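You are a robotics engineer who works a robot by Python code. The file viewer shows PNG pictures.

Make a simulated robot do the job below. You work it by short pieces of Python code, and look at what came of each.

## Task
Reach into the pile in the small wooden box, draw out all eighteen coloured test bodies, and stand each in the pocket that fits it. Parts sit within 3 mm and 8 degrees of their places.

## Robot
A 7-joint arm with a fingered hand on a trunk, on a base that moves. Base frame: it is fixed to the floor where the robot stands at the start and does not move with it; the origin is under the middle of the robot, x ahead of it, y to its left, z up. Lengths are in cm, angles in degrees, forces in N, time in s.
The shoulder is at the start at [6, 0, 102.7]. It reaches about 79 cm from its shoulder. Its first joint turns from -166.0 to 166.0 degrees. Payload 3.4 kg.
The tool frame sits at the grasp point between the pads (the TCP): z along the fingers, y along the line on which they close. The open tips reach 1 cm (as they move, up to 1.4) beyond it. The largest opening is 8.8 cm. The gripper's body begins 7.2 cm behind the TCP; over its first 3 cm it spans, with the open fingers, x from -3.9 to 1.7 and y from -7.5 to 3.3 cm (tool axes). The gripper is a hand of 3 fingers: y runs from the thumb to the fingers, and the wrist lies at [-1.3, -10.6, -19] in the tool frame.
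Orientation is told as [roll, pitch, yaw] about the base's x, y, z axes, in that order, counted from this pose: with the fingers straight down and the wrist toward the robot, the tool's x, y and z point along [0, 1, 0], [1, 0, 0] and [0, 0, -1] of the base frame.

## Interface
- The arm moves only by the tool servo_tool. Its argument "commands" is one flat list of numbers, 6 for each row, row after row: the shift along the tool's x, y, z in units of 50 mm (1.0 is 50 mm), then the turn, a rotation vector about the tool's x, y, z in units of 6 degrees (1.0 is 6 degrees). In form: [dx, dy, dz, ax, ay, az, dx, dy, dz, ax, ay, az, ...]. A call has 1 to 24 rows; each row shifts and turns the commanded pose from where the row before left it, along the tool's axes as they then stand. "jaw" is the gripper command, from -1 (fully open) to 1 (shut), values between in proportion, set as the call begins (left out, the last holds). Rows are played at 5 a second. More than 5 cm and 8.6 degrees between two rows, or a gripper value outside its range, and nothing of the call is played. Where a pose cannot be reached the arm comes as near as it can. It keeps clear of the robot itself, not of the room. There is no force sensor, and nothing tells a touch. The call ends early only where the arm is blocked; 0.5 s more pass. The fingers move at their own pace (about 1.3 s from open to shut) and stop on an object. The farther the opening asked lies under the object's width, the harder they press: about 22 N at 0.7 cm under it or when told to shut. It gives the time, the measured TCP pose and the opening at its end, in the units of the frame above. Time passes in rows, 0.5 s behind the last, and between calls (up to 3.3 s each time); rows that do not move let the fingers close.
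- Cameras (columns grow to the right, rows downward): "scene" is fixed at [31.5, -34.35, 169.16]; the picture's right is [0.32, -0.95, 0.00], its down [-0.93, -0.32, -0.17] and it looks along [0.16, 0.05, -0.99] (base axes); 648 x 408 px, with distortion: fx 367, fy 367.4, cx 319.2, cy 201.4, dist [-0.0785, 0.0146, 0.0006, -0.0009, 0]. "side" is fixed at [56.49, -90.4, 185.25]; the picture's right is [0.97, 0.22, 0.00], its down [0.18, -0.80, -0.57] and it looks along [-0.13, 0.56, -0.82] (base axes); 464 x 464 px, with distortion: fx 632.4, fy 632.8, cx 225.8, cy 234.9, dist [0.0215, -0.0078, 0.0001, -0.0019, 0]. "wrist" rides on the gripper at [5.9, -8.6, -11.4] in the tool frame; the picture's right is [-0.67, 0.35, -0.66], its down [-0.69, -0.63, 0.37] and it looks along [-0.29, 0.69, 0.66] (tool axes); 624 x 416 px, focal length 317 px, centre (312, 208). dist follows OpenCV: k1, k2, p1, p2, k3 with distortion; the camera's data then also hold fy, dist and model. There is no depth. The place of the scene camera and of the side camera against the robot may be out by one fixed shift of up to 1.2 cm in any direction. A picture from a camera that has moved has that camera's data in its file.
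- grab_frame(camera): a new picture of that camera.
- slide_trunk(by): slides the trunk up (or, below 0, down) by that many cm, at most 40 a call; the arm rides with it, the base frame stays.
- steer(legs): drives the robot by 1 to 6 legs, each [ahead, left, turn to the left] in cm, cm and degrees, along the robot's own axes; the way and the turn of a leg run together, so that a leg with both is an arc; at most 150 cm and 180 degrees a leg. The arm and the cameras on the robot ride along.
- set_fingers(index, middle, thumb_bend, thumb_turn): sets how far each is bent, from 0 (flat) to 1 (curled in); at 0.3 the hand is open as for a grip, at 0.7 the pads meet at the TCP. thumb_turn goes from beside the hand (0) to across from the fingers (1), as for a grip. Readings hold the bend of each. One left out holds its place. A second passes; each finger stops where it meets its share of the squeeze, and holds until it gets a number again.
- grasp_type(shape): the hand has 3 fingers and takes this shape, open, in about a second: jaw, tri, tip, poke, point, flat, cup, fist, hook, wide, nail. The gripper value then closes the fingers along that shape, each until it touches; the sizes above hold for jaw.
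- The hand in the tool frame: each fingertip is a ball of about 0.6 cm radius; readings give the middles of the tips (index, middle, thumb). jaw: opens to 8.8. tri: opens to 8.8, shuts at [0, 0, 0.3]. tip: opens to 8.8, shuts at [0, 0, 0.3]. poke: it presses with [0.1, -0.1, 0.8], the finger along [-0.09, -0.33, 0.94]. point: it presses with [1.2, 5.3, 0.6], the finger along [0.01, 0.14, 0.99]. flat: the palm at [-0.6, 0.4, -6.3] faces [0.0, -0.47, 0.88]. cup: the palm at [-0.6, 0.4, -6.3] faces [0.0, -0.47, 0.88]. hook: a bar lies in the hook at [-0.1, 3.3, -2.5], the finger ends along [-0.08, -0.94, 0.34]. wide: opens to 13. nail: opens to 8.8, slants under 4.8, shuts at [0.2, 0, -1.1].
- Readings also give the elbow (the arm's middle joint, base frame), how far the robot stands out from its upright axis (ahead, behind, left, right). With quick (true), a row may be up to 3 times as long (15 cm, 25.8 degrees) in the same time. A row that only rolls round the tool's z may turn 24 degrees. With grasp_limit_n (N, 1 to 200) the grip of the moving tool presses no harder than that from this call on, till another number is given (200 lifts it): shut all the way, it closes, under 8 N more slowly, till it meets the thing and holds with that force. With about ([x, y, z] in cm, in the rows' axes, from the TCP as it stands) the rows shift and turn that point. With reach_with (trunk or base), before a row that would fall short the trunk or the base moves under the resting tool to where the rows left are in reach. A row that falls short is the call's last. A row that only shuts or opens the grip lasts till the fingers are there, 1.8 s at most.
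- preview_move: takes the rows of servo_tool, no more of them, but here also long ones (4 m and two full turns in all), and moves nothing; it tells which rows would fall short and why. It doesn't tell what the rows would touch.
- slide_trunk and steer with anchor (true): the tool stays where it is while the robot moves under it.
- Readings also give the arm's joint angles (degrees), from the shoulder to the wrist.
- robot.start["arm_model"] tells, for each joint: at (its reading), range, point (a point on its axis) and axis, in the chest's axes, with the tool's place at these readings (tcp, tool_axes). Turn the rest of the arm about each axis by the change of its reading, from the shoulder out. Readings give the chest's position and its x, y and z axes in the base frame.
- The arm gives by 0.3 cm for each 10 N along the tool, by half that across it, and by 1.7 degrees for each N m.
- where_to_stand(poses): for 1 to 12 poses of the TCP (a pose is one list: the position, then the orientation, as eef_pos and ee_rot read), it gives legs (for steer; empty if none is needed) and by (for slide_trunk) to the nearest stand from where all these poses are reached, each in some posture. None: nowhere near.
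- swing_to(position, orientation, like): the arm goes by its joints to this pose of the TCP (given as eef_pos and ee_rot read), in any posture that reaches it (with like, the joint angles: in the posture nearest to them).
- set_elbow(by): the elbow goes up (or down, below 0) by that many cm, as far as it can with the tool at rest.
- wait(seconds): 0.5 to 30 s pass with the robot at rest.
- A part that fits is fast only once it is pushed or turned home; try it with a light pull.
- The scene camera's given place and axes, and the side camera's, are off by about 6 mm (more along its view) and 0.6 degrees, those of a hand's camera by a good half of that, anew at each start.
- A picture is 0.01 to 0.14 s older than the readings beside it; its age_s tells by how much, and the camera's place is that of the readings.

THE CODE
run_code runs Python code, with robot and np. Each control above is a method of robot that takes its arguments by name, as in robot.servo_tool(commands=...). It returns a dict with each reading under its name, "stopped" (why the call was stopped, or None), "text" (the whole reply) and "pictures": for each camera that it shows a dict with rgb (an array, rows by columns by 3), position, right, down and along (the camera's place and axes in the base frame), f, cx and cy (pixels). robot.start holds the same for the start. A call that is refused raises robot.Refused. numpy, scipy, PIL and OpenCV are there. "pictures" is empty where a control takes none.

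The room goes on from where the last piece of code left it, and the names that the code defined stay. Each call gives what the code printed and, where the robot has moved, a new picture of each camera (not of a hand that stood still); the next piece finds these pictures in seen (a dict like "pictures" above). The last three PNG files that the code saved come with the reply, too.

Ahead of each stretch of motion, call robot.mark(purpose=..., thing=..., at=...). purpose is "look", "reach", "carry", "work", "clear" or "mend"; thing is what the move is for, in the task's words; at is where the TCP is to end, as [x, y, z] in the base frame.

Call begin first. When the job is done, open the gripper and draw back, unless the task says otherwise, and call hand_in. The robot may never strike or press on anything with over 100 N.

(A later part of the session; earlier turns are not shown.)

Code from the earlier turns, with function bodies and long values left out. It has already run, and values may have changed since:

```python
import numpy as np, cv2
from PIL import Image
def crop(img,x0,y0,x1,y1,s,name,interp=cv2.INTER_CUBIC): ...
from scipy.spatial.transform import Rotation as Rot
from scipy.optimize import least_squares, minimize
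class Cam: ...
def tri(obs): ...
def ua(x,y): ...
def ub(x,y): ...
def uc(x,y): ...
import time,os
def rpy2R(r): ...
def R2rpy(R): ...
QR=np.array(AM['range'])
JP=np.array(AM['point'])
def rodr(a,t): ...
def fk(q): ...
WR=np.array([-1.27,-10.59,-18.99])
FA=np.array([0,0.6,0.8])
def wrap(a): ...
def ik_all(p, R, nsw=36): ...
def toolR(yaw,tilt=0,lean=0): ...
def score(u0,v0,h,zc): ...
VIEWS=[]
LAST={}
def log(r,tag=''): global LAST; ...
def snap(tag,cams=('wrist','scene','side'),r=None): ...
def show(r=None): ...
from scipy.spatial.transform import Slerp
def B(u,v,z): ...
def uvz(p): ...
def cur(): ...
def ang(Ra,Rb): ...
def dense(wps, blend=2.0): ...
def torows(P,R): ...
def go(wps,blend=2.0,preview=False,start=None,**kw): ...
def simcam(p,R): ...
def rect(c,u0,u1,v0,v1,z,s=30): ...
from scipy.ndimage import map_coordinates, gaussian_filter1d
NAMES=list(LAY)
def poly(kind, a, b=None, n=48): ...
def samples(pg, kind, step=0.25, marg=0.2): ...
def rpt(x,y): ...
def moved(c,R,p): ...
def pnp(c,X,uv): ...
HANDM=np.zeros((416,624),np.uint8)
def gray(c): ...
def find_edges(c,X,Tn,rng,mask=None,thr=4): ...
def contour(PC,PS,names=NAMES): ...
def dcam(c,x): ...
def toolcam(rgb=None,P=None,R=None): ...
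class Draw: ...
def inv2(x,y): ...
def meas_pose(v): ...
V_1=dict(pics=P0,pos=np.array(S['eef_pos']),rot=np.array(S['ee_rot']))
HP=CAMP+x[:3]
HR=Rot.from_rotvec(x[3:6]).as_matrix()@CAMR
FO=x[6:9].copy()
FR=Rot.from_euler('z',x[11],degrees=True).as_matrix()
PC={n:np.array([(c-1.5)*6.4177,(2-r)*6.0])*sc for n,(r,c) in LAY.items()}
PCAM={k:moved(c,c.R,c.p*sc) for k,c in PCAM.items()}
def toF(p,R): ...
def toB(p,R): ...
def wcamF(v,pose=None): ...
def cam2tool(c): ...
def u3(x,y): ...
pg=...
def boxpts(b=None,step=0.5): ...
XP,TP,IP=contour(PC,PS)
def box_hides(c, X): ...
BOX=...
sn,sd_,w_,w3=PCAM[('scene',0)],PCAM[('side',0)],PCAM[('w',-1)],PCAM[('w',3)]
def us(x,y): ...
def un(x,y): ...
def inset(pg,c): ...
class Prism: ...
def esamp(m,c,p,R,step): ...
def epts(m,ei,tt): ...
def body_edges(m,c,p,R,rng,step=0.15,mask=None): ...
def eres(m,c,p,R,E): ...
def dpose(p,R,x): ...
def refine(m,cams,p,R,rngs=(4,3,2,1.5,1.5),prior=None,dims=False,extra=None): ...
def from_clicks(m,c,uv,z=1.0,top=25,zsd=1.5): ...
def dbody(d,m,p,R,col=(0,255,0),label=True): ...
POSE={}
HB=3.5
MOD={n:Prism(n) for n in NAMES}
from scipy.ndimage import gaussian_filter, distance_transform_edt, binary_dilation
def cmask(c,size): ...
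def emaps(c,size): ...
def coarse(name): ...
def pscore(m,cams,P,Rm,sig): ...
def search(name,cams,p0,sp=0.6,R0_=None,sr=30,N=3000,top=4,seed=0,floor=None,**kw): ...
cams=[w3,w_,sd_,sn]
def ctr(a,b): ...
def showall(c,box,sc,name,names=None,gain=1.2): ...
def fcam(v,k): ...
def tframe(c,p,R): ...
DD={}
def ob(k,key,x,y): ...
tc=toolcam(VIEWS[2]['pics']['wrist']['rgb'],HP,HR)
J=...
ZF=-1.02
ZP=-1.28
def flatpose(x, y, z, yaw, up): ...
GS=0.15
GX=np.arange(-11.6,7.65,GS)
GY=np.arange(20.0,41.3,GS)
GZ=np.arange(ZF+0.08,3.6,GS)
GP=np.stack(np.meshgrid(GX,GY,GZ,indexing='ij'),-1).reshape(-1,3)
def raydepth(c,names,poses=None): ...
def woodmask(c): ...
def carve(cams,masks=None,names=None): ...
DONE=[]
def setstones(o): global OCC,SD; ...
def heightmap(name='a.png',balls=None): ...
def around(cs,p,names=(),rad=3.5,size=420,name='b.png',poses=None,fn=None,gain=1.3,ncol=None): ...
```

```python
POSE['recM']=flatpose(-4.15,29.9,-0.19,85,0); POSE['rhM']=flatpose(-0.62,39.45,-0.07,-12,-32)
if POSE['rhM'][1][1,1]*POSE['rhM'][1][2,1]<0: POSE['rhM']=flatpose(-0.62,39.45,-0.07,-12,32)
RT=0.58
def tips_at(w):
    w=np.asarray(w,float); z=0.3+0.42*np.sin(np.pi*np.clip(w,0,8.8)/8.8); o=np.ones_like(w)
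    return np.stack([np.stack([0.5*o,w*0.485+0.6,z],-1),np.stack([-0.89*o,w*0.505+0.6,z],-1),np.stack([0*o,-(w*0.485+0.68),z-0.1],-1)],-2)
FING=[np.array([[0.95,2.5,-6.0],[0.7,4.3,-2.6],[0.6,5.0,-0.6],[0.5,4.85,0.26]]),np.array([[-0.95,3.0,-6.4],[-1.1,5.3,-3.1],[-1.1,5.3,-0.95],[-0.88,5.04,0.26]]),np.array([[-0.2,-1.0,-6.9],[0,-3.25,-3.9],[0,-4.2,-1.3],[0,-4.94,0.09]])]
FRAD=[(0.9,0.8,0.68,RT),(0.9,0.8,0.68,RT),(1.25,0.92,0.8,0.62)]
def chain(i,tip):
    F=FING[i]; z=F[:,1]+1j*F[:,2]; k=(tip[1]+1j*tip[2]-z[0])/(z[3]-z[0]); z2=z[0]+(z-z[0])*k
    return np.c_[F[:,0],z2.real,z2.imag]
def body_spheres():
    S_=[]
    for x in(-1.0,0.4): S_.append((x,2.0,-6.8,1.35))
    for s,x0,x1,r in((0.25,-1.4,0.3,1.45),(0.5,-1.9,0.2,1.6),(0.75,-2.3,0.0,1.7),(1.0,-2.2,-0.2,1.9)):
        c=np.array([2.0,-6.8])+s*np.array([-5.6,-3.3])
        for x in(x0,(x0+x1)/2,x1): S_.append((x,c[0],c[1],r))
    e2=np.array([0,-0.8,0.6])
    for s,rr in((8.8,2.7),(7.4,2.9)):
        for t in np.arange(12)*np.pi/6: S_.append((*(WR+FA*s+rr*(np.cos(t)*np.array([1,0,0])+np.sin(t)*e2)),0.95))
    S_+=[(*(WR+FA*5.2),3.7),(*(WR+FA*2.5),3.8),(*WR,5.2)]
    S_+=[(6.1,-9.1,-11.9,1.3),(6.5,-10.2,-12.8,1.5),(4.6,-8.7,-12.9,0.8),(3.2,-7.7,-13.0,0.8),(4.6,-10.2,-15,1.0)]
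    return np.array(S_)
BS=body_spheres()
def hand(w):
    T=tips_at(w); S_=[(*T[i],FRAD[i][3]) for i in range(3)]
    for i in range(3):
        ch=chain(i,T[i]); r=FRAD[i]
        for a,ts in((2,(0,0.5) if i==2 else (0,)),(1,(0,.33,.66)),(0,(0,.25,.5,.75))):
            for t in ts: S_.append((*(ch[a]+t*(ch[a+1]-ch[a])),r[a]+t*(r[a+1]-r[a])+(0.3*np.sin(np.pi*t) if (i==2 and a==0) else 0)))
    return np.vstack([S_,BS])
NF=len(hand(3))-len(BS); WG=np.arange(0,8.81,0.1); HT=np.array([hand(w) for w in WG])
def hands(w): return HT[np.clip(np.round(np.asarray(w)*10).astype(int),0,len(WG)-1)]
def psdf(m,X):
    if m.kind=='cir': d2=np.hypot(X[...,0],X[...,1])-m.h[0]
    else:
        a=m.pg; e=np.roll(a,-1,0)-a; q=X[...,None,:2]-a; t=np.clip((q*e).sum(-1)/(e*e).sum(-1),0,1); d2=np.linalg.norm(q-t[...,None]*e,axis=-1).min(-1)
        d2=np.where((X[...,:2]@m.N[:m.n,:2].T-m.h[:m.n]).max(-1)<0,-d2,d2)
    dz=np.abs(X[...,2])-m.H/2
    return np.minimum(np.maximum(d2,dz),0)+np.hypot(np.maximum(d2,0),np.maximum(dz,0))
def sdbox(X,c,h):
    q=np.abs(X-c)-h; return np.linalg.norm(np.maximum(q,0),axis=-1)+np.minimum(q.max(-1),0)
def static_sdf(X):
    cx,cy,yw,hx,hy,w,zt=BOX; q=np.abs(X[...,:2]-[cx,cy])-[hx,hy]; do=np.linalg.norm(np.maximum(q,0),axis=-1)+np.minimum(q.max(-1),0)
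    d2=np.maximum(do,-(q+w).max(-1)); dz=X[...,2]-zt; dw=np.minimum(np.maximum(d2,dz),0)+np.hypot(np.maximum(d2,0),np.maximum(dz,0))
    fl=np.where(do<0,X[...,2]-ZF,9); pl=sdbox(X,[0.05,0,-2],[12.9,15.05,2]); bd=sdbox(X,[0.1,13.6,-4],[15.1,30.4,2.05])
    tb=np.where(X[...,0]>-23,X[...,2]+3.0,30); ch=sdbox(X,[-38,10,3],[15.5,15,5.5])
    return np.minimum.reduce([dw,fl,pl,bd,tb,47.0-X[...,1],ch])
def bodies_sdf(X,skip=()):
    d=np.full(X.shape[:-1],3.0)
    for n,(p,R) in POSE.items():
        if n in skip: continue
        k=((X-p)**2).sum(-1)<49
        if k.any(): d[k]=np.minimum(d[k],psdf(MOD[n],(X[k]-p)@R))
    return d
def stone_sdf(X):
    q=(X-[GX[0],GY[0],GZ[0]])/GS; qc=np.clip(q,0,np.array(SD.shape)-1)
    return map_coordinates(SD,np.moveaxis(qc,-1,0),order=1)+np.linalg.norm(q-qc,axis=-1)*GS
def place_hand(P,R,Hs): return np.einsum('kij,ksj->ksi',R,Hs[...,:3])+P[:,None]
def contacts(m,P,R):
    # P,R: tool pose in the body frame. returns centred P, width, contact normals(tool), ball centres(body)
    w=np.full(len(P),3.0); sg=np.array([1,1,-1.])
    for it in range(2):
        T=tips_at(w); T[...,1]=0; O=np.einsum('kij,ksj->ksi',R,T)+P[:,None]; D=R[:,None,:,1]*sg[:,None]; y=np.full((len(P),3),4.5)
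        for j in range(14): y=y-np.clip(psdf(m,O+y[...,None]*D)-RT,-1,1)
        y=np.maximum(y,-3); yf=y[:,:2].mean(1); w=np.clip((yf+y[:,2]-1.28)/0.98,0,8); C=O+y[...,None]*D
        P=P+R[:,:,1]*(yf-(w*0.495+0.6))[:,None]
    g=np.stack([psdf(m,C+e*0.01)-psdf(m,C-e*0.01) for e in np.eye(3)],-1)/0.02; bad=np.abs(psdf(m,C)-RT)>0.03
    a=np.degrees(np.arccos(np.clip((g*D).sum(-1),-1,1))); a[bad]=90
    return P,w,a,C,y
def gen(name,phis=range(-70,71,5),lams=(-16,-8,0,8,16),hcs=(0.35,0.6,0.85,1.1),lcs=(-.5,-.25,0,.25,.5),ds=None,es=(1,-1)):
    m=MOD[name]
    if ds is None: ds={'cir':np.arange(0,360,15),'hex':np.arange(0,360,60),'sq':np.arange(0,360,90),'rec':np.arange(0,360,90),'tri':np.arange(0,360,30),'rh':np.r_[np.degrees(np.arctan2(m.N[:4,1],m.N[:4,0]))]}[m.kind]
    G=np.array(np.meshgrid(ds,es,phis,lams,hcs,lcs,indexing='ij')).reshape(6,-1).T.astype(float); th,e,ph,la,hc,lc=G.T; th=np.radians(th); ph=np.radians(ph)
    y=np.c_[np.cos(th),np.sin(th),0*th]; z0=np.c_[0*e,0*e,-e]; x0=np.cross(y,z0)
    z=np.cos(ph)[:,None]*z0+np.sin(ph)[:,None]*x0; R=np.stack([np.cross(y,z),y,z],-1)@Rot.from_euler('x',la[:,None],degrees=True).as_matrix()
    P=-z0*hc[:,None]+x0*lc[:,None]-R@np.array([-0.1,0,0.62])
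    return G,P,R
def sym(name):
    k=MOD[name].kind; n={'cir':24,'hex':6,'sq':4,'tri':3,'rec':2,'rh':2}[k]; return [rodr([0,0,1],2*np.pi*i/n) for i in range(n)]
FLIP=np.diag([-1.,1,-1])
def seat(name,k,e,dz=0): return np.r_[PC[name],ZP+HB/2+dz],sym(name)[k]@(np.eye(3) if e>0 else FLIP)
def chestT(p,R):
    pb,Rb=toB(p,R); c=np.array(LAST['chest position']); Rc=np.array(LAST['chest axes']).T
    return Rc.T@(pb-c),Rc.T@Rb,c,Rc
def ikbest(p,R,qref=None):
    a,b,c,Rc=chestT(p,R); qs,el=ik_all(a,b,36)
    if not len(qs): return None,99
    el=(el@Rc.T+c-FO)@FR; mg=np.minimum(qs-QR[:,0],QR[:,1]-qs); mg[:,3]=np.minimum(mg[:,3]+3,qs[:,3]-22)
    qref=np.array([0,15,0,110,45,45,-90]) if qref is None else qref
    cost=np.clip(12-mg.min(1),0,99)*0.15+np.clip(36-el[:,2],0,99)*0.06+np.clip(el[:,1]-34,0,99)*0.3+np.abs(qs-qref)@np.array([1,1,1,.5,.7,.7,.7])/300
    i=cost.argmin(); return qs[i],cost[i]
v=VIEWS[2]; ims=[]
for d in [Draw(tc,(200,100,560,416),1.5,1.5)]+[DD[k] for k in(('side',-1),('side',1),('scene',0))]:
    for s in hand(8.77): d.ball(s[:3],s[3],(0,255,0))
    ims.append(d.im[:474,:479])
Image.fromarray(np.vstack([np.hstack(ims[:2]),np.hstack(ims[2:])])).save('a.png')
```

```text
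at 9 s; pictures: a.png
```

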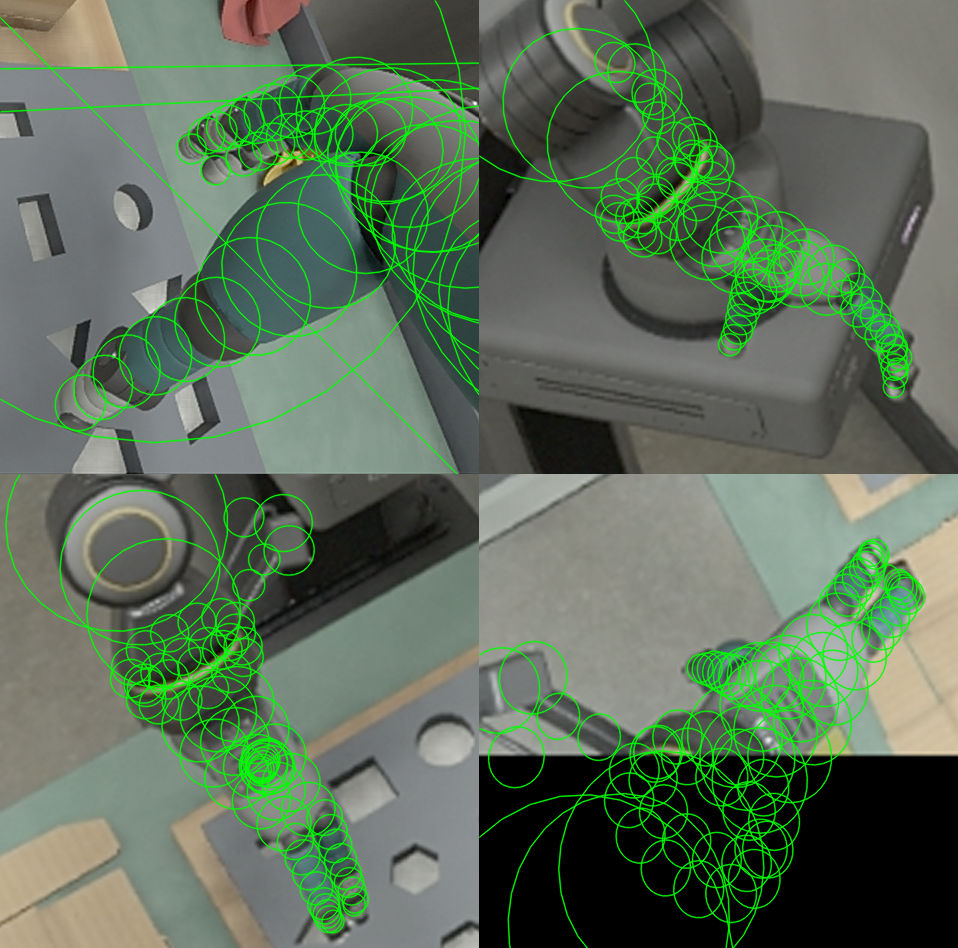

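```python
GC={}
def cands(name):
    if name in GC: return GC[name]
    m=MOD[name]; base={'cir':[0],'hex':[0],'sq':[0],'rec':[0,90],'tri':[0,60,90,30],'rh':list(np.degrees(np.arctan2(m.N[:2,1],m.N[:2,0])))}[m.kind]
    lcs=np.arange(-.9,.91,.15) if m.kind in('tri','rh') else (np.arange(-1.2,1.21,.3) if m.kind in('rec','sq') else np.arange(-.3,.31,.15))
    G,P,R=gen(name,ds=base,es=(1,),lcs=lcs); P,w,a,C,y=contacts(m,P,R); k=(a.max(1)<62)&(np.abs(y[:,0]-y[:,1])<0.45)&(w>0.7)
    G,P,R,w,a,C=G[k],P[k],R[k],w[k],a[k],C[k]; aw=a.max(1)
    for dx in([.2,0,0],[-.2,0,0],[0,0,.2],[0,0,-.2]): aw=np.maximum(aw,contacts(m,P+R@np.array(dx),R)[2].max(1))
    Hs=hands(w); self_=(psdf(m,place_hand(P,R,Hs))-Hs[...,3])[:,3:].min(1); low=(C[...,2]+HB/2-RT).min(1)  # lowest ball over the foot
    k=(aw<(66 if m.kind=='tri' else 48))&(self_>-0.12)&(low>0.95)
    D=dict(G=G[k],P=P[k],R=R[k],w=w[k],a=a[k].max(1),aw=aw[k],low=low[k],self=self_[k]); GC[name]=D; return D
def clear_at(P,R,w,name,stones=True):
    Hs=hands(w); X=place_hand(P,R,Hs); r=Hs[...,3]; st=static_sdf(X)-r
    cs=np.minimum(st[:,:NF].min(1),st[:,NF:].min(1)-0.3)
    cb=(bodies_sdf(X,(name,))-r).min(1); co=(stone_sdf(X[:,:NF])-r[:,:NF]).min(1) if stones else cb*0+3
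    return cs,cb,co
def place_table(name):
    D=cands(name); out=[]; dz=np.clip(-ZP+0.12-D['low'],0,9)
    for k,Sy in enumerate(sym(name)):
        P=D['P']@Sy.T+np.r_[PC[name],ZP+HB/2]+dz[:,None]*[0,0,1]; R=Sy@D['R']
        W=P+R@WR; dist=np.linalg.norm(W-SHF,axis=1); c=np.full(len(P),-9.); ok=(dist<55)&(dist>21)
        if ok.any():
            Hs=hands(D['w'][ok]+0.6); X=place_hand(P[ok],R[ok],Hs); r=Hs[...,3]; st=static_sdf(X)-r; st[:,:3]+=0.5; st[:,3:NF]+=0.25; st[:,NF:]-=0.3
            c[ok]=np.minimum(st.min(1),(bodies_sdf(X,[n for n in POSE if n not in DONE])-r).min(1))
        out.append(c)
    return np.array(out).T,dz
SHF=FR.T@(np.array(LAST['chest position'])+np.array(LAST['chest axes']).T@JP[1]-FO); print('shoulder',SHF)
def plan(name,gap=0.35,top=5,nik=150,stw=0.6,filt=None,verbose=True,maxtilt=60,cmin=0.1):
    D=cands(name); m=MOD[name]; p,Rb=POSE[name]; PT,dz=place_table(name); okp=np.nonzero(PT.max(1)>0.15)[0]; L=[]
    for e,F in((1,np.eye(3)),(-1,FLIP)):
        for k,Sy in enumerate(sym(name)):
            T=Rb@F@Sy; R=T@D['R'][okp]; P=D['P'][okp]@T.T+p; dist=np.linalg.norm(P+R@WR-SHF,axis=1)
            ok=(R[:,2,2]<-np.cos(np.radians(maxtilt)))&(dist<55.5)&(dist>21)
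            L+=[(okp[ok],P[ok],R[ok],np.repeat(T[None],ok.sum(),0))]
    I,P,R,T=[np.concatenate(a) for a in zip(*L)]
    if filt is not None: k=filt(D['G'][I],P,R); I,P,R,T=I[k],P[k],R[k],T[k]
    sub=[0,1,2,NF,NF+10,NF+14,NF+20,NF+23,len(HT[0])-5]; Hs=hands(D['w'][I]+2*gap)[:,sub]; k=(static_sdf(place_hand(P,R,Hs))-Hs[...,3]).min(1)>cmin; I,P,R,T=I[k],P[k],R[k],T[k]
    if not len(I): print(name,'none (walls)'); return []
    cs,cb,co=clear_at(P,R,D['w'][I]+2*gap,name); k=(cs>cmin)&(cb>-0.35); I,P,R,T,cs,cb,co=[a[k] for a in(I,P,R,T,cs,cb,co)]
    if not len(I): print(name,'none (clearance)'); return []
    G=D['G'][I]; q=np.clip(D['aw'][I]-15,0,99)/60+D['a'][I]/80+np.abs(G[:,3])/100+dz[I]*0.6+np.clip(np.abs(G[:,2])-45,0,99)/120+np.abs(G[:,5])*0.15+np.clip(-D['self'][I],0,9)*2
    def scr(cs,cb,co): return np.minimum(cs,0.6)*0.7+np.minimum(cb,0.35)*1.5+np.minimum(co,0.3)*stw+np.minimum(PT[I].max(1),0.6)*0.5-q
    o=np.argsort(-scr(cs,cb,co))[:1200]; I,P,R,T,cs,cb,co,q=[a[o] for a in(I,P,R,T,cs,cb,co,q)]; w=D['w'][I]+2*gap; best=np.full(len(I),-9.); AD=np.zeros((len(I),3)); CC=np.zeros((len(I),3))
    for f in(0,0.5,1):
        a=-R[:,:,2]*(1-f)+f*np.array([0,0,1.]); a/=np.linalg.norm(a,axis=1,keepdims=True); c=np.c_[cs,cb,co]
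        for s in(0.6,1.2,2,3,4.5):
            c=np.minimum(c,np.array(clear_at(P+a*s,R,w,name)).T)
            Hs=hands(w)[:,:NF]; c[:,1]=np.minimum(c[:,1],0.25+(psdf(m,(place_hand(P+a*s,R,Hs)-p)@Rb)-Hs[...,3]).min(1))
        s=scr(*c.T)-9*(c[:,0]<cmin); k=s>best; best[k]=s[k]; AD[k]=a[k]; CC[k]=c[k]
    out=[]; seen_={}
    for j in np.argsort(-best):
        key=tuple(np.round(Rot.from_matrix(R[j]).as_rotvec()/0.12).astype(int))+(int(np.sign(D['G'][I[j],2])),)
        if key in seen_: continue
        seen_[key]=1
        if len(seen_)>nik: break
        qa,ca=ikbest(P[j],R[j])
        if ca>3: continue
        i=I[j]; opts=[]; ks=np.nonzero(PT[i]>0.15)[0]; ks=sorted(ks,key=lambda k:ang(R[j],sym(name)[k]@D['R'][i]))[:6]
        for k in ks:
            Sy=sym(name)[k]; Pp=Sy@D['P'][i]+np.r_[PC[name],ZP+HB/2+dz[i]]; Rp=Sy@D['R'][i]; qb,cb_=ikbest(Pp,Rp,qa)
            if cb_<3: opts.append((cb_*0.5+ang(R[j],Rp)/500+(min(PT[i].max(),0.6)-min(PT[i,k],0.6))*0.5,k,Pp,Rp,qb))
        if not opts: continue
        c2,k,Pp,Rp,qb=min(opts,key=lambda a:a[0])
        out.append(dict(name=name,score=best[j]-ca*0.3-c2*0.6,i=i,G=D['G'][i],w=D['w'][i],gap=gap,P=P[j],R=R[j],T=T[j],a=AD[j],clr=CC[j],k=k,Pp=Pp,Rp=Rp,dz=dz[i],pc=PT[i,k],qa=qa,qb=qb,ang=(D['a'][i],D['aw'][i])))
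    out.sort(key=lambda g:-g['score'])
    if verbose:
        for g in out[:top]: pg(g)
        if not out: print(name,'none (ik)')
    return out
def pg(g):
    R=g['R']; print(g['name'],'s%.2f'%g['score'],'G',np.round(g['G'][[0,2,3,4,5]],2).tolist(),'w%.2f'%g['w'],'ang',np.round(g['ang']).tolist(),'clr',g['clr'],'pc%.2f dz%.2f'%(g['pc'],g['dz']),'tilt%.0f'%np.degrees(np.arccos(-R[2,2])),'ydir%.0f>%.0f'%(np.degrees(np.arctan2(R[1,1],R[0,1])),np.degrees(np.arctan2(g['Rp'][1,1],g['Rp'][0,1]))),np.round(g['qa']).astype(int).tolist(),np.round(g['qb']).astype(int).tolist())
PL={}
for n in ['sqM','hexM','cirS','hexL','sqL','recL']:
    t0=time.time(); PL[n]=plan(n,top=3,nik=60); print(len(cands(n)['P']),'%.1fs'%(time.time()-t0))
```

```text
shoulder [-38.6   10.62  23.52]
sqM none (walls)
1223 2.6s
hexM none (walls)
920 1.6s
cirS none (walls)
1757 1.9s
hexL none (walls)
695 1.8s
sqL none (walls)
1029 3.0s
recL none (walls)
2332 5.5s
at 9 s; pictures: none, as the robot has not moved
```

```python
D=cands('sqM'); PT,dz=place_table('sqM'); print(PT.max(),np.unique(D['G'][:,2]),np.unique(D['G'][:,3]),D['w'].min(),D['w'].max(),D['low'].max(),D['self'].max())
print(hand(2.5)[:NF].round(2).tolist())
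```

```text
-2.2 [-70. -65. -60. -55. -50. -45. -40. -35. -30. -25. -20. -15. -10.  -5.   0.   5.  10.  15.  20.  25.  30.  35.  40.  45.  50.  55.  60.  65.  70.] [-16.  -8.   0.   8.  16.] 2.296572526248996 2.5359339655375597 2.169830054292886 0.2975017363611727
[[0.5, 1.81, 0.63, 0.58], [-0.89, 1.86, 0.63, 0.58], [0.0, -1.89, 0.53, 0.62], [0.6, 2.33, -0.07, 0.68], [0.7, 2.59, -2.17, 0.8], [0.67, 2.51, -1.48, 0.76], [0.63, 2.42, -0.79, 0.72], [0.95, 2.5, -6.0, 0.9], [0.89, 2.52, -5.04, 0.88], [0.82, 2.55, -4.08, 0.85], [0.76, 2.57, -3.13, 0.82], [-1.1, 2.65, -0.36, 0.68], [-1.1, 3.62, -2.34, 0.8], [-1.1, 3.3, -1.69, 0.76], [-1.1, 2.98, -1.04, 0.72], [-0.95, 3.0, -6.4, 0.9], [-0.99, 3.15, -5.38, 0.88], [-1.02, 3.31, -4.37, 0.85], [-1.06, 3.46, -3.35, 0.82], [0.0, -1.75, -0.93, 0.8], [0.0, -1.82, -0.2, 0.71], [0.0, -1.86, -3.51, 0.92], [0.0, -1.83, -2.66, 0.88], [0.0, -1.79, -1.81, 0.84], [-0.2, -1.0, -6.9, 1.25], [-0.15, -1.22, -6.05, 1.38], [-0.1, -1.43, -5.21, 1.38], [-0.05, -1.65, -4.36, 1.21]]
at 9 s; pictures: none, as the robot has not moved
```

```python
def bodies_sdf(X,skip=()):
    d=np.full(X.shape[:-1],9.0); lim=np.full(X.shape[-2],30.); 
    if X.shape[-2]==len(HT[0]): lim=(HT[0][:,3]+4.2)**2
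    for n,(p,R) in POSE.items():
        if n in skip: continue
        k=((X-p)**2).sum(-1)<lim
        if k.any(): d[k]=np.minimum(d[k],psdf(MOD[n],(X[k]-p)@R))
    return d
for n in NAMES:
    t0=time.time(); PL[n]=plan(n,top=2,nik=40); print('   ',len(cands(n)['P']),'%.1fs'%(time.time()-t0))
```

```text
triM s-1.74 G [90.0, 50.0, -8.0, 1.1, -0.15] w2.61 ang [8.0, 20.0] clr [ 0.17 -0.23 -1.42] pc1.01 dz0.00 tilt37 ydir166>84 [12, 65, 48, 74, -5, 62, -161] [21, 58, 6, 84, 28, 93, -96]
triM s-1.79 G [90.0, 55.0, -8.0, 1.1, -0.15] w2.61 ang [8.0, 21.0] clr [ 0.18 -0.27 -1.35] pc0.95 dz0.00 tilt32 ydir166>83 [4, 61, 37, 72, 4, 64, -161] [21, 61, 6, 80, 28, 97, -93]
    5641 9.7s
hexS none (clearance)
    1047 2.5s
sqS none (walls)
    1230 1.9s
rhM none (walls)
    4440 5.6s
recL s-2.52 G [90.0, -60.0, 0.0, 0.85, 0.9] w3.80 ang [8.0, 26.0] clr [ 0.11 -0.35 -1.32] pc0.61 dz0.00 tilt31 ydir-57>-90 [-35, 21, 11, 128, 119, -30, -12] [-12, 74, -13, 52, 156, -109, -106]
    2332 0.2s
recM s-2.07 G [90.0, -60.0, 0.0, 0.6, 0.6] w3.01 ang [3.0, 20.0] clr [ 0.38 -0.14 -1.33] pc0.44 dz0.17 tilt30 ydir175>90 [-32, 71, 1, 47, 3, 108, -132] [-17, 56, -48, 129, -57, -95, -45]
    2779 3.3s
cirM s-0.55 G [0.0, 5.0, 8.0, 1.1, 0.15] w2.58 ang [24.0, 30.0] clr [ 0.27  0.53 -0.63] pc1.06 dz0.00 tilt29 ydir84>61 [-6, 34, 0, 127, 87, 65, -151] [-4, 52, -30, 80, 60, 66, -107]
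cirM s-0.58 G [0.0, 5.0, 16.0, 1.1, 0.15] w2.71 ang [27.0, 33.0] clr [ 0.35  0.26 -0.66] pc0.75 dz0.00 tilt21 ydir85>76 [-11, 30, -1, 127, 83, 58, -144] [1, 53, -18, 71, 39, 67, -105]
    1369 4.1s
cirL none (walls)
    858 1.0s
cirS s-0.62 G [0.0, 70.0, 0.0, 1.1, 0.0] w1.95 ang [11.0, 18.0] clr [ 0.98  0.16 -0.89] pc0.54 dz0.00 tilt20 ydir-57>-30 [-26, 44, 11, 89, 143, -70, -74] [44, 50, -8, 127, 109, 78, -97]
cirS s-0.65 G [0.0, -70.0, 0.0, 0.85, 0.3] w1.85 ang [20.0, 28.0] clr [ 1.2   0.35 -0.58] pc0.18 dz0.00 tilt20 ydir123>90 [-7, 60, 6, 67, 31, 89, -117] [31, 47, -19, 130, 97, 87, 109]
    1757 6.6s
triS s-0.96 G [0.0, 60.0, 8.0, 0.85, -0.6] w0.72 ang [37.0, 37.0] clr [ 1.37  0.39 -0.8 ] pc0.42 dz0.03 tilt28 ydir39>7 [1, 21, 27, 138, 43, -29, -75] [52, 60, 14, 84, 57, 68, -64]
triS s-0.98 G [0.0, 60.0, 0.0, 0.6, -0.45] w0.88 ang [30.0, 30.0] clr [ 1.02  0.4  -0.79] pc0.53 dz0.23 tilt29 ydir43>0 [-19, 20, 3, 143, 13, -33, -44] [43, 56, -1, 93, 77, 71, -77]
    5454 10.6s
triL none (clearance)
    4960 8.1s
sqL s-0.43 G [0.0, 70.0, 0.0, 0.6, -1.2] w3.01 ang [0.0, 7.0] clr [ 1.57  0.24 -0.14] pc0.42 dz0.39 tilt21 ydir39>0 [-27, 29, 8, 118, 66, -19, -83] [65, 60, 2, 94, 60, 85, -78]
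sqL s-0.74 G [0.0, 65.0, 8.0, 0.85, -1.2] w3.07 ang [8.0, 8.0] clr [ 1.34  0.03 -0.28] pc0.45 dz0.24 tilt27 ydir35>7 [-37, 32, 2, 111, 100, -24, -114] [56, 59, -6, 91, 60, 88, -78]
    1029 0.4s
hexM s-0.32 G [0.0, -65.0, 8.0, 1.1, 0.3] w2.61 ang [8.0, 18.0] clr [ 0.87  0.37 -1.05] pc0.63 dz0.00 tilt28 ydir93>113 [-1, 44, 0, 97, 47, 76, -112] [55, 51, 0, 101, 57, 82, 128]
hexM s-0.36 G [0.0, -55.0, 16.0, 1.1, 0.3] w2.73 ang [16.0, 17.0] clr [ 0.87  0.56 -1.03] pc0.51 dz0.00 tilt36 ydir99>-13 [-6, 51, -2, 85, 39, 85, -101] [-1, 34, 0, 127, 80, -52, -98]
    920 1.3s
hexL s-0.99 G [0.0, -70.0, 16.0, 0.85, 0.3] w3.44 ang [16.0, 16.0] clr [ 0.25  0.58 -0.75] pc0.35 dz0.19 tilt23 ydir-14>105 [-5, 31, 20, 135, 35, -49, -4] [49, 54, -1, 98, -108, -79, -55]
hexL s-1.02 G [0.0, 70.0, 16.0, 1.1, -0.3] w3.44 ang [16.0, 16.0] clr [ 0.45  0.5  -0.88] pc0.32 dz0.12 tilt19 ydir153>-105 [1, 63, 9, 62, 27, 92, -159] [17, 47, 11, 131, -134, 76, -105]
    695 0.4s
sqM s0.19 G [0.0, 15.0, -8.0, 1.1, -0.3] w2.38 ang [8.0, 11.0] clr [ 2.03  0.55 -0.54] pc1.24 dz0.00 tilt17 ydir100>-2 [-9, 50, 7, 84, 46, 66, -109] [32, 41, -2, 101, 88, 34, -102]
sqM s0.17 G [0.0, 10.0, -8.0, 1.1, -0.3] w2.38 ang [8.0, 12.0] clr [ 2.01  0.54 -0.58] pc1.23 dz0.00 tilt13 ydir100>-1 [-8, 47, 8, 89, 48, 62, -114] [5, 44, -32, 104, 104, 44, -105]
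    1223 2.9s
recS s-2.53 G [0.0, -40.0, 8.0, 1.1, 0.9] w1.16 ang [26.0, 44.0] clr [ 0.38 -0.28 -1.53] pc1.00 dz0.00 tilt44 ydir158>175 [-13, 47, 6, 89, -129, -58, -13] [27, 64, -31, 66, -155, -106, -69]
recS s-2.55 G [0.0, -45.0, 8.0, 1.1, 0.9] w1.17 ang [23.0, 39.0] clr [ 0.13 -0.3  -1.48] pc0.96 dz0.00 tilt49 ydir157>174 [-11, 48, 7, 90, 56, 58, 160] [48, 64, 4, 61, 3, 107, 124]
    2502 4.9s
rhL none (clearance)
    3991 8.8s
rhS s-0.84 G [148.43, 25.0, -16.0, 1.1, -0.15] w1.37 ang [16.0, 16.0] clr [ 1.39 -0.27 -0.3 ] pc1.23 dz0.00 tilt22 ydir-92>-38 [-7, 38, 33, 102, 145, -61, -31] [14, 38, -28, 124, 141, 47, -118]
rhS s-0.84 G [148.43, 20.0, -16.0, 1.1, -0.15] w1.37 ang [16.0, 16.0] clr [ 1.34 -0.32 -0.19] pc1.21 dz0.00 tilt23 ydir-90>-37 [-8, 40, 31, 98, 148, -64, -38] [-1, 42, -42, 125, 144, 48, -114]
    3437 6.4s
at 9 s; pictures: none, as the robot has not moved
```

```python
def hand_mask(w,pad=0.12):
    M=np.zeros((416,624),np.uint8); tcam=toolcam(None,HP,HR); t=np.linspace(0,2*np.pi,20)
    for s in hand(w)[:NF+14]:
        d=s[:3]-HP; d/=np.linalg.norm(d); a=np.cross(d,[0.3,0.2,1]);a/=np.linalg.norm(a);b=np.cross(d,a)
        cv2.fillConvexPoly(M,np.round(tcam.proj(s[:3]+(s[3]+pad)*(np.cos(t)[:,None]*a+np.sin(t)[:,None]*b))).astype(np.int32),1)
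    cv2.fillPoly(M,[np.array([[624,416],[535,416],[455,290],[440,200],[500,150],[624,210]])],1)
    return M
def body_mask(c,names,poses=None,pad=3):
    M=np.zeros(c.rgb.shape[:2],np.uint8)
    for n in names:
        p,R=(poses or POSE)[n]; Vw=MOD[n].V@R.T+p
        if ((Vw-c.p)@c.R[2]).min()>1: cv2.fillConvexPoly(M,cv2.convexHull(np.round(np.clip(c.proj(Vw),-3000,3000)).astype(np.int32)),1)
    return cv2.dilate(M,np.ones((2*pad+1,2*pad+1),np.uint8))
def localize(v,prior=None):
    c0=wcamF(v,prior); c=c0; Xb,Tb=boxpts(); X=np.vstack([XP,Xb]); T=np.vstack([TP,Tb]); hm=hand_mask(v['width'])
    col=cv2.dilate((cmask(c,'S')|cmask(c,'L')|cmask(c,'M')).astype(np.uint8),np.ones((5,5),np.uint8)); M=hm|col
    pt,Rt=cam2tool(c0); keep=np.r_[~np.isin(IP,[NAMES.index(n) for n in DONE]),np.ones(len(Xb),bool)]
    for rg in(4,2.5,1.5,1.5):
        e,n,ok=find_edges(c,X,T,rg,M,3); ok&=((X-c.p)@c.R[2]>4)&keep; ok[:len(XP)]&=~box_hides(c,XP)
        def cam(x):
            p,R=dpose(pt,Rt,x); return moved(c0,HR@R.T,p+R@HP)
        def res(x): 
            r=((cam(x).proj(X[ok])-e[ok])*n[ok]).sum(1); f=max(0.3,rg/5); r=np.sign(r)*f*np.sqrt(np.log1p((r/f)**2))
            return np.r_[r,x[:3]/0.09*0.8,np.degrees(x[3:])/0.16*0.8]
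        o=least_squares(res,np.zeros(6) if rg==4 else o.x,x_scale=[1,1,1,.05,.05,.05]); c=cam(o.x)
    r=((c.proj(X[ok])-e[ok])*n[ok]).sum(1); v['cam']=c; v['hm']=hm; v['F']=cam2tool(c); v['ngood']=int((np.abs(r)<0.5).sum())
    v['sd']=0.8*np.sqrt(np.diag(np.linalg.inv(o.jac.T@o.jac)))[:3]
    print('loc n=%d/%d'%(v['ngood'],ok.sum()),'vs reading',o.x[:3],np.degrees(o.x[3:]),'sd',v['sd']); return c
HELD=None  # (name,p,R) in the tool frame
def check(wps,w,start=None,blend=2.0,skip=(),verbose=True):
    P,R=dense([start or EST]+list(wps),blend); Pq=[];Rq=[]
    for i in range(len(P)-1):
        s=np.linspace(0,1,6)[1:]; Pq.append(P[i]+s[:,None]*(P[i+1]-P[i])); Rq.append(Slerp([0,1],Rot.from_matrix(R[i:i+2]))(s).as_matrix())
    P=np.vstack(Pq);R=np.vstack(Rq); ws=np.full(len(P),w) if np.isscalar(w) else np.linspace(w[0],w[1],len(P))
    Hs=hands(ws); X=place_hand(P,R,Hs); r=Hs[...,3]; sk=tuple(skip)+((HELD[0],) if HELD else ())
    st=static_sdf(X)-r; bd=bodies_sdf(X,sk)-r; so=stone_sdf(X[:,:NF])-r[:,:NF]; out={}
    for k,a in(('static',st),('bodies',bd),('stones',so)):
        i,j=np.unravel_index(a.argmin(),a.shape); out[k]='%.2f@%d/%d s%d'%(a.min(),i,len(P),j)
    if HELD:
        m=MOD[HELD[0]]; Vh=np.vstack([m.V,(m.V[:m.n]+m.V[m.n:])/2])@HELD[2].T+HELD[1]; Xh=np.einsum('kij,vj->kvi',R,Vh)+P[:,None]
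        out['held']=np.round(np.minimum(static_sdf(Xh),bodies_sdf(Xh,sk)).min(1)[4::5],1).tolist()
    if verbose: print(out)
    return min(st.min(),bd.min())
def toBs(wps): return [(*toB(w[0],w[1]),*w[2:]) for w in wps]
def prev(wps,blend=2.0): print(go(toBs(wps),blend,preview=True,start=toB(*EST)).split('fingertips at')[0].strip())
def jaw_of(w): return float(np.clip(1-2*w/8.8,-1,1))
def mv(wps,blend=2.0,w=None,look=None,**kw):
    global EST
    P,R=dense([EST]+list(wps),blend); rows=torows(P,R)
    if w is not None: kw['jaw']=jaw_of(w)
    for ch in np.array_split(rows,int(np.ceil(len(rows)/24))):
        r=log(robot.servo_tool(commands=[float(x) for x in ch.ravel()],**kw))
        if r['stopped']: print(r['text']); break
    tp,tR=wps[-1][:2]; mp,mR=toF(*cur()); e=mp-tp
    print('rows',len(rows),'t',r['time'],'at',mp,'err',e,'deg %.2f'%ang(mR,tR),'w',r['width'],'q',np.round(r['joint angles']).astype(int).tolist())
    EST=(tp,tR) if np.linalg.norm(e)<0.35 and ang(mR,tR)<0.8 else (mp,mR)
    if look: return lookv(look)
    return r
def lookv(tag):
    global EST
    v=VIEWS[snap(tag)]; v['cmd']=EST; localize(v); print('view',len(VIEWS)-1,'true-cmd',v['F'][0]-EST[0],np.degrees(Rot.from_matrix(v['F'][1]@EST[1].T).as_rotvec())); EST=v['F']; return v
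def mark(purpose,thing,p): robot.mark(purpose=purpose,thing=thing,at=[float(a) for a in np.round(FO+FR@p,1)])
WORD={n:{'S':'small red','M':'medium yellow','L':'large blue'}[n[-1]]+' '+{'tri':'triangular','hex':'hexagonal','sq':'square','rh':'rhombic','rec':'rectangular','cir':'round'}[n[:-1]]+' test body' for n in NAMES}
for i in range(4): VIEWS[i]['cam']=PCAM[('w',i)]; VIEWS[i]['hm']=HANDM; VIEWS[i]['F']=cam2tool(PCAM[('w',i)])
EST=VIEWS[3]['F']; print(EST[0],w3.p)
g=plan('sqM',top=2,filt=lambda G,P,R:(G[:,2]==0)&(G[:,3]==0)&(np.abs(G[:,5])<0.1)&(R[:,1,1]>0.9))[0]
wps=[(g['P']+[0,0,6.5],g['R'])]; check(wps,(8.8,3.3)); prev(wps)
mark('reach',WORD['sqM'],g['P']); v=mv(wps,w=g['w']+0.9,look='pre sqM'); show()
```

```text
[ 2.44 24.28 13.82] [-6.79 19.5  25.12]
sqM none (walls)
Traceback (most recent call last):
  File "code28", line 67, in <module>
    g=plan('sqM',top=2,filt=lambda G,P,R:(G[:,2]==0)&(G[:,3]==0)&(np.abs(G[:,5])<0.1)&(R[:,1,1]>0.9))[0]
      ~~~~~~~~~~~~~~~~~~~~~~~~~~~~~~~~~~~~~~~~~~~~~~~~~~~~~~~~~~~~~~~~~~~~~~~~~~~~~~~~~~~~~~~~~~~~~~~^^^
IndexError: list index out of range
at 9 s; pictures: none, as the robot has not moved
```

```python
G,P,R=gen('sqM',ds=[0],es=(1,),phis=[0],lams=[0],lcs=[0]); o=contacts(MOD['sqM'],P,R); print(o[1],o[2],o[4])
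Hs=hands(o[1]); print((psdf(MOD['sqM'],place_hand(o[0],R,Hs))-Hs[...,3])[:,:NF].round(2))
D=cands('sqM'); print(D['G'][(D['G'][:,2]==0)&(np.abs(D['G'][:,5])<0.1)])
```

```text
[2.36 2.36 2.36 2.36] [[0. 0. 0.]
 [0. 0. 0.]
 [0. 0. 0.]
 [0. 0. 0.]] [[1.77 1.77 1.82]
 [1.77 1.77 1.82]
 [1.77 1.77 1.82]
 [1.77 1.77 1.82]]
[[-0.    0.04 -0.02  0.42  1.16  0.7   0.47  4.48  3.59  2.72  1.89  0.74  2.06  1.5   1.05  5.    4.13  3.31  2.59 -0.3  -0.18  1.88  1.08  0.32  4.87  3.89
   3.05  2.39]
 [-0.    0.04 -0.02  0.42  1.34  0.84  0.5   4.73  3.83  2.95  2.11  0.74  2.2   1.61  1.1   5.24  4.36  3.53  2.78 -0.18 -0.18  2.12  1.33  0.54  5.12  4.14
   3.3   2.64]
 [-0.    0.04 -0.02  0.42  1.54  1.    0.58  4.97  4.07  3.19  2.33  0.74  2.36  1.75  1.19  5.48  4.59  3.75  2.98  0.01 -0.18  2.37  1.57  0.78  5.37  4.39
   3.55  2.88]
 [-0.    0.04 -0.02  0.42  1.74  1.18  0.69  5.21  4.31  3.42  2.56  0.78  2.53  1.89  1.3   5.72  4.83  3.97  3.19  0.23 -0.15  2.61  1.81  1.02  5.62  4.64
   3.8   3.13]]
[[  0.     1.     0.   -16.     0.35   0.  ]
 [  0.     1.     0.   -16.     0.6    0.  ]
 [  0.     1.     0.   -16.     0.85   0.  ]
 [  0.     1.     0.   -16.     1.1    0.  ]
 [  0.     1.     0.    -8.     0.6    0.  ]
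 [  0.     1.     0.    -8.     0.85   0.  ]
 [  0.     1.     0.    -8.     1.1    0.  ]
 [  0.     1.     0.    16.     1.1    0.  ]]
at 9 s; pictures: none, as the robot has not moved
```

```python
def Rdown(ydir,tilt=0,lean=0):
    y=np.array([np.cos(np.radians(ydir)),np.sin(np.radians(ydir)),0]); z=np.array([0,0,-1.])
    return np.c_[np.cross(y,z),y,z]@Rot.from_euler('y',tilt,degrees=True).as_matrix()@Rot.from_euler('x',lean,degrees=True).as_matrix()
p,R=POSE['sqM']; nn=MOD['sqM'].N[:4]@R.T; yd=np.degrees(np.arctan2(nn[:,1],nn[:,0])); print(yd)
yd=yd[np.argmin(np.abs(yd-100))]; Pg=p+[0,0,1.7]; Rg=Rdown(yd)
wps=[(Pg+[0,0,6.0],Rg)]; check(wps,(8.8,3.3)); prev(wps)
mark('reach',WORD['sqM'],Pg); v=mv(wps,w=3.3,look='pre sqM'); show()
d=Draw(toolcam(v['pics']['wrist']['rgb'],HP,HR),(200,130,480,400),4,1.4)
for s in hand(v['width'])[:NF]: d.ball(s[:3],s[3],(0,255,0))
for t in v['tips']: d.ball(t,0.58)
d.save('a.png'); showall(v['cam'],(0,60,380,416),3.3,'b.png')
```

```text
[  11.64  101.66 -168.36  -78.34]
{'static': '3.35@29/30 s14', 'bodies': '3.80@0/30 s68', 'stones': '4.56@29/30 s0'}
every row is in reach
rows 6 t 10.5 at [-1.69 34.34  8.46] err [-0.2   0.11 -0.02] deg 0.28 w 3.04 q [-10, 31, 10, 98, 41, 54, -108]
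loc n=82/86 vs reading [ 0.26 -0.03 -0.05] [-0.04 -0.08 -0.15] sd [0.02 0.04 0.01]
view 4 true-cmd [-0.05  0.08 -0.08] [ 0.17 -0.11 -0.24]
{'time': 10.5, 'eef_pos': [62.0, -21.59, 87.6], 'ee_rot': [-0.2, -0.2, 59.2], 'width': 3.04, 'bend': [0.56, 0.55, 0.57, 1.0], 'fingertips': [[0.51, 2.11, 0.29], [-0.91, 2.2, 0.26], [0.04, -2.16, 0.31]], 'joint angles': [-9.7, 31.0, 9.8, 98.2, 40.9, 53.7, -108.5], 'elbow': [32.85, -22.22, 123.44], 'chest position': [14.26, -10.09, 102.63]}
at 11 s; pictures: scene, wrist, side, a.png, b.png
```

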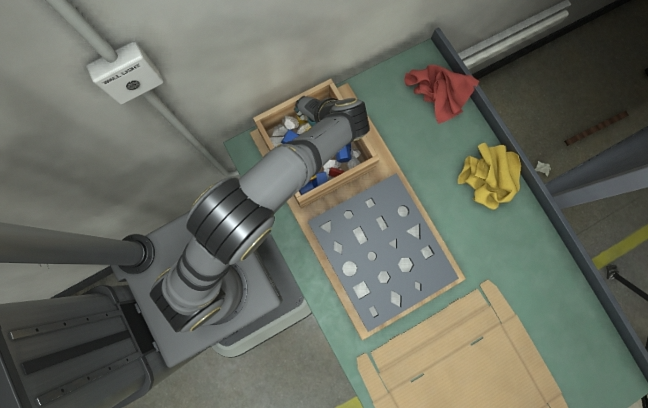

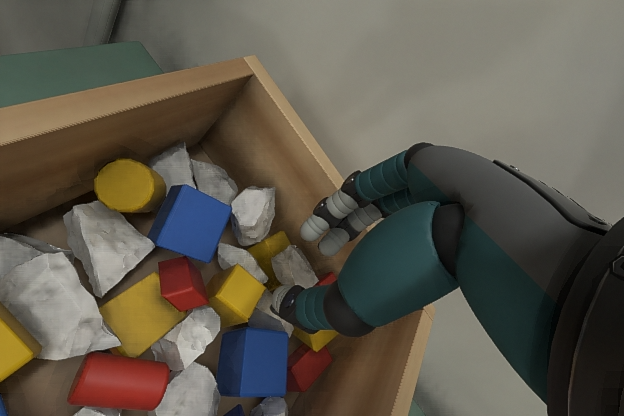

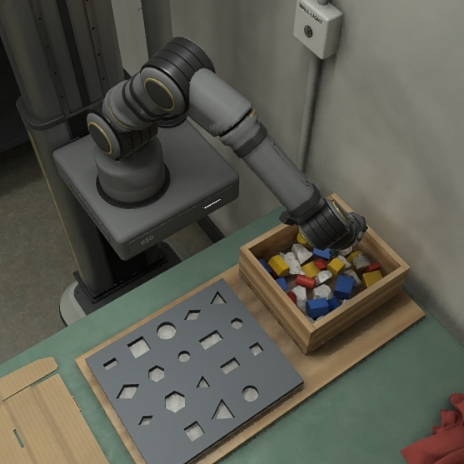

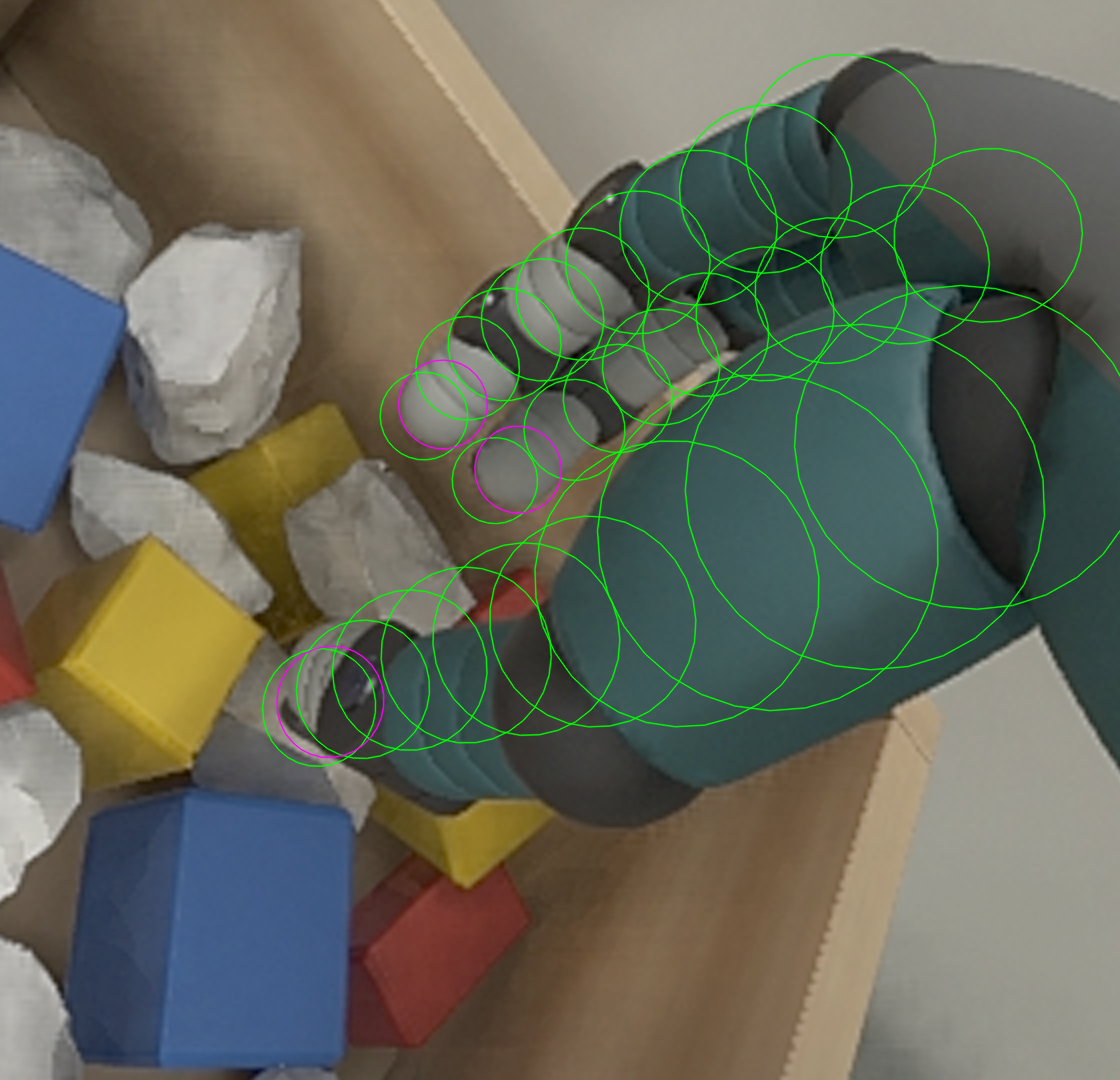

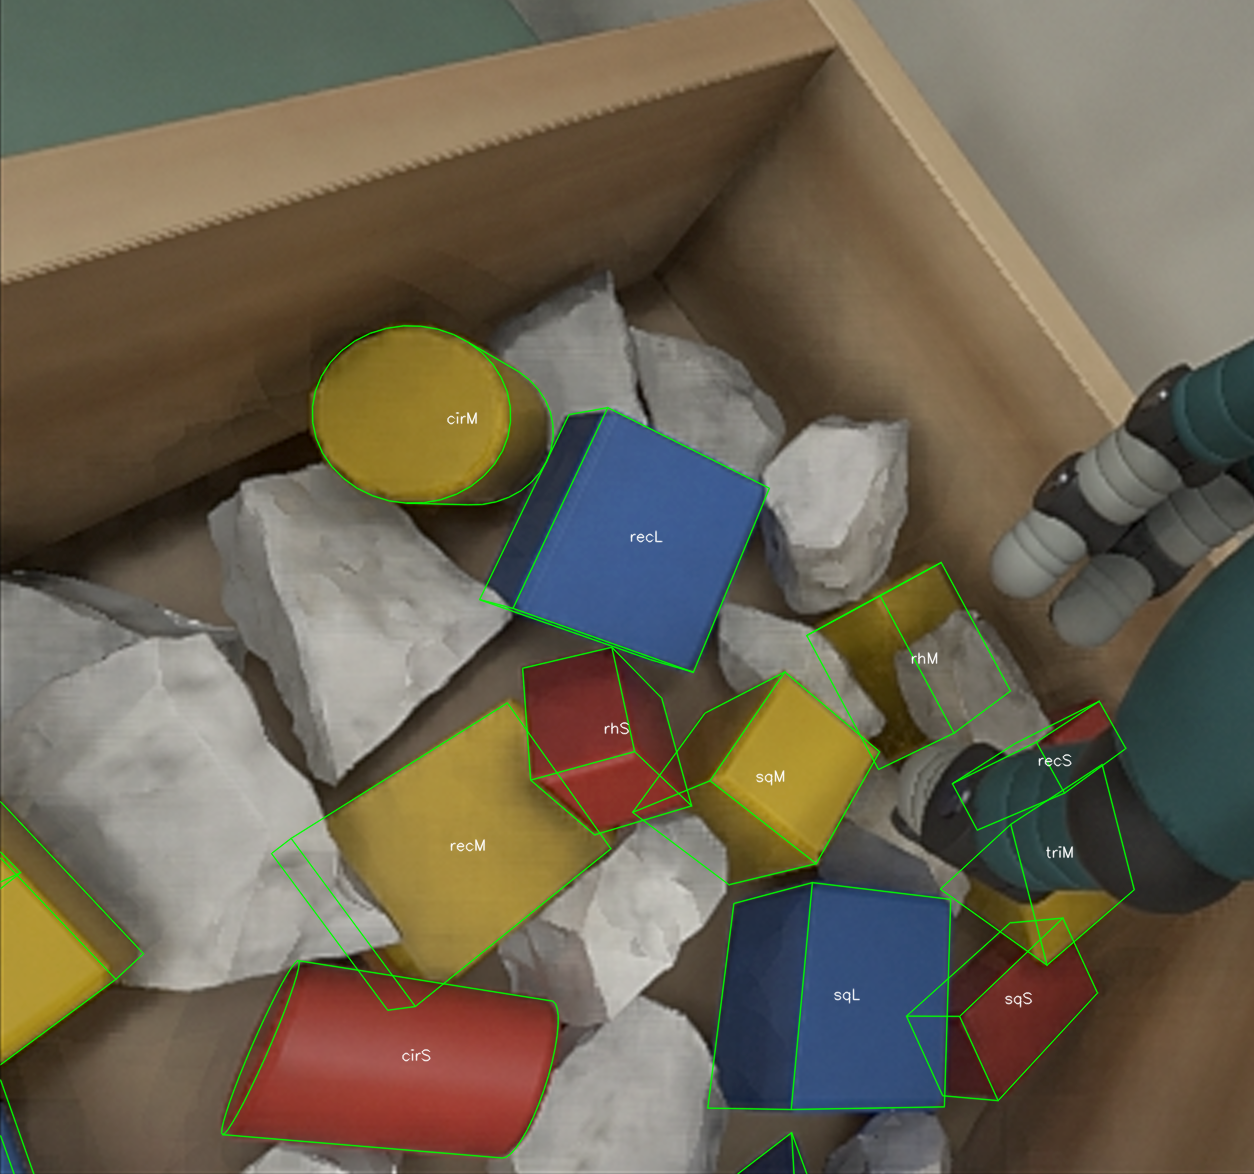

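```python
FM={}
for nm,px,x in(('iPIP',(628,228),0.7),('iDIP',(508,322),0.6),('mPIP',(735,310),-1.1),('mDIP',(603,408),-1.0),('tIP',(415,712),0),('tMCP',(605,715),0)):
    r=tc.ray(d.inv(px)); FM[nm]=tc.p+r*(x-tc.p[0])/r[0]; print(nm,FM[nm])
def tips_at(w):
    w=np.asarray(w,float); o=np.ones_like(w); k=np.clip((w-3)/5.8,0,1)
    return np.stack([np.stack([0.51*o,w/2+0.59-0.12*k,0.29*o],-1),np.stack([-0.9*o,w/2+0.66,0.27*o],-1),np.stack([0.03*o,-(w/2+0.64-0.09*k),0.31-0.2*k],-1)],-2)
F3=[np.array([FING[0][0],FM['iPIP'],FM['iDIP'],tips_at(3.04)[0]]),np.array([FING[1][0],FM['mPIP'],FM['mDIP'],tips_at(3.04)[1]]),np.array([FING[2][0],FM['tMCP'],FM['tIP'],tips_at(3.04)[2]])]
def chain(i,tip):
    k=(tip[1]-F3[i][3,1])/(FING[i][3,1]-F3[i][3,1]); c=F3[i]+k*(FING[i]-F3[i]); c[3]=tip; return c
HT=np.array([hand(w) for w in WG]); GC={}
def jaw_of(w): return float(np.clip(2*(8.8-w)/9.2-1,-1,1))
def stereo(ref,oth,masks,zs=np.arange(-1.0,4.0,0.08),win=9):
    H,W=ref.rgb.shape[:2]; uv=np.stack(np.meshgrid(np.arange(W),np.arange(H)),-1); ray=ref.ray(uv); g0=np.log(gray(ref)+8).astype(np.float32)
    bl=lambda a: cv2.GaussianBlur(a,(0,0),win/3.5)
    hp=lambda a: cv2.GaussianBlur(a,(0,0),0.6)
    g0=hp(g0); m0=bl(g0); v0=bl(g0*g0)-m0*m0; C=[]
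    for z in zs:
        X=ref.p+ray*((z-ref.p[2])/np.minimum(ray[...,2],-0.05))[...,None]; cs=[]
        for c,M in zip(oth,masks):
            u=c.proj(X).astype(np.float32); g=hp(cv2.remap(np.log(gray(c)+8).astype(np.float32),u[...,0],u[...,1],cv2.INTER_LINEAR,borderValue=0)); bad=cv2.remap(M.astype(np.uint8),u[...,0],u[...,1],cv2.INTER_NEAREST,borderValue=1)
            m=bl(g); n=(bl(g*g0)-m*m0)/np.sqrt((np.maximum(bl(g*g)-m*m,0)+1e-4)*(np.maximum(v0,0)+1e-4)); n[bad>0]=0; cs.append(n)
        C.append(np.mean(cs,0))
    C=np.array(C); C=np.array([cv2.GaussianBlur(a,(0,0),1.2) for a in C]); i=C.argmax(0); return zs[i],C.max(0),ray
w4=v['cam']; z4,n4,r4=stereo(w4,[w3],[HANDM]); z3,n3,r3=stereo(w3,[w4],[v['hm']])
def colz(z,n,c):
    im=cv2.applyColorMap(np.clip((z+1)/4.6*255,0,255).astype(np.uint8),cv2.COLORMAP_TURBO)[...,::-1].copy(); k=(n<0.6)|woodmask(c)|cmask(c,'S')|cmask(c,'M')|cmask(c,'L'); im[k]=c.rgb[k]//2; return im
Image.fromarray(cv2.resize(np.hstack([colz(z4,n4,w4)[100:,:350],colz(z3,n3,w3)[60:376,:290]]),None,fx=2.5,fy=2.5,interpolation=cv2.INTER_NEAREST)).save('a.png')
```

```text
iPIP [ 0.7   3.84 -2.53]
iDIP [ 0.6   3.24 -0.52]
mPIP [-1.1   4.02 -2.79]
mDIP [-1.    2.92 -0.96]
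tIP [ 0.   -2.58 -1.35]
tMCP [ 0.   -3.1  -4.09]
at 11 s; pictures: a.png
```

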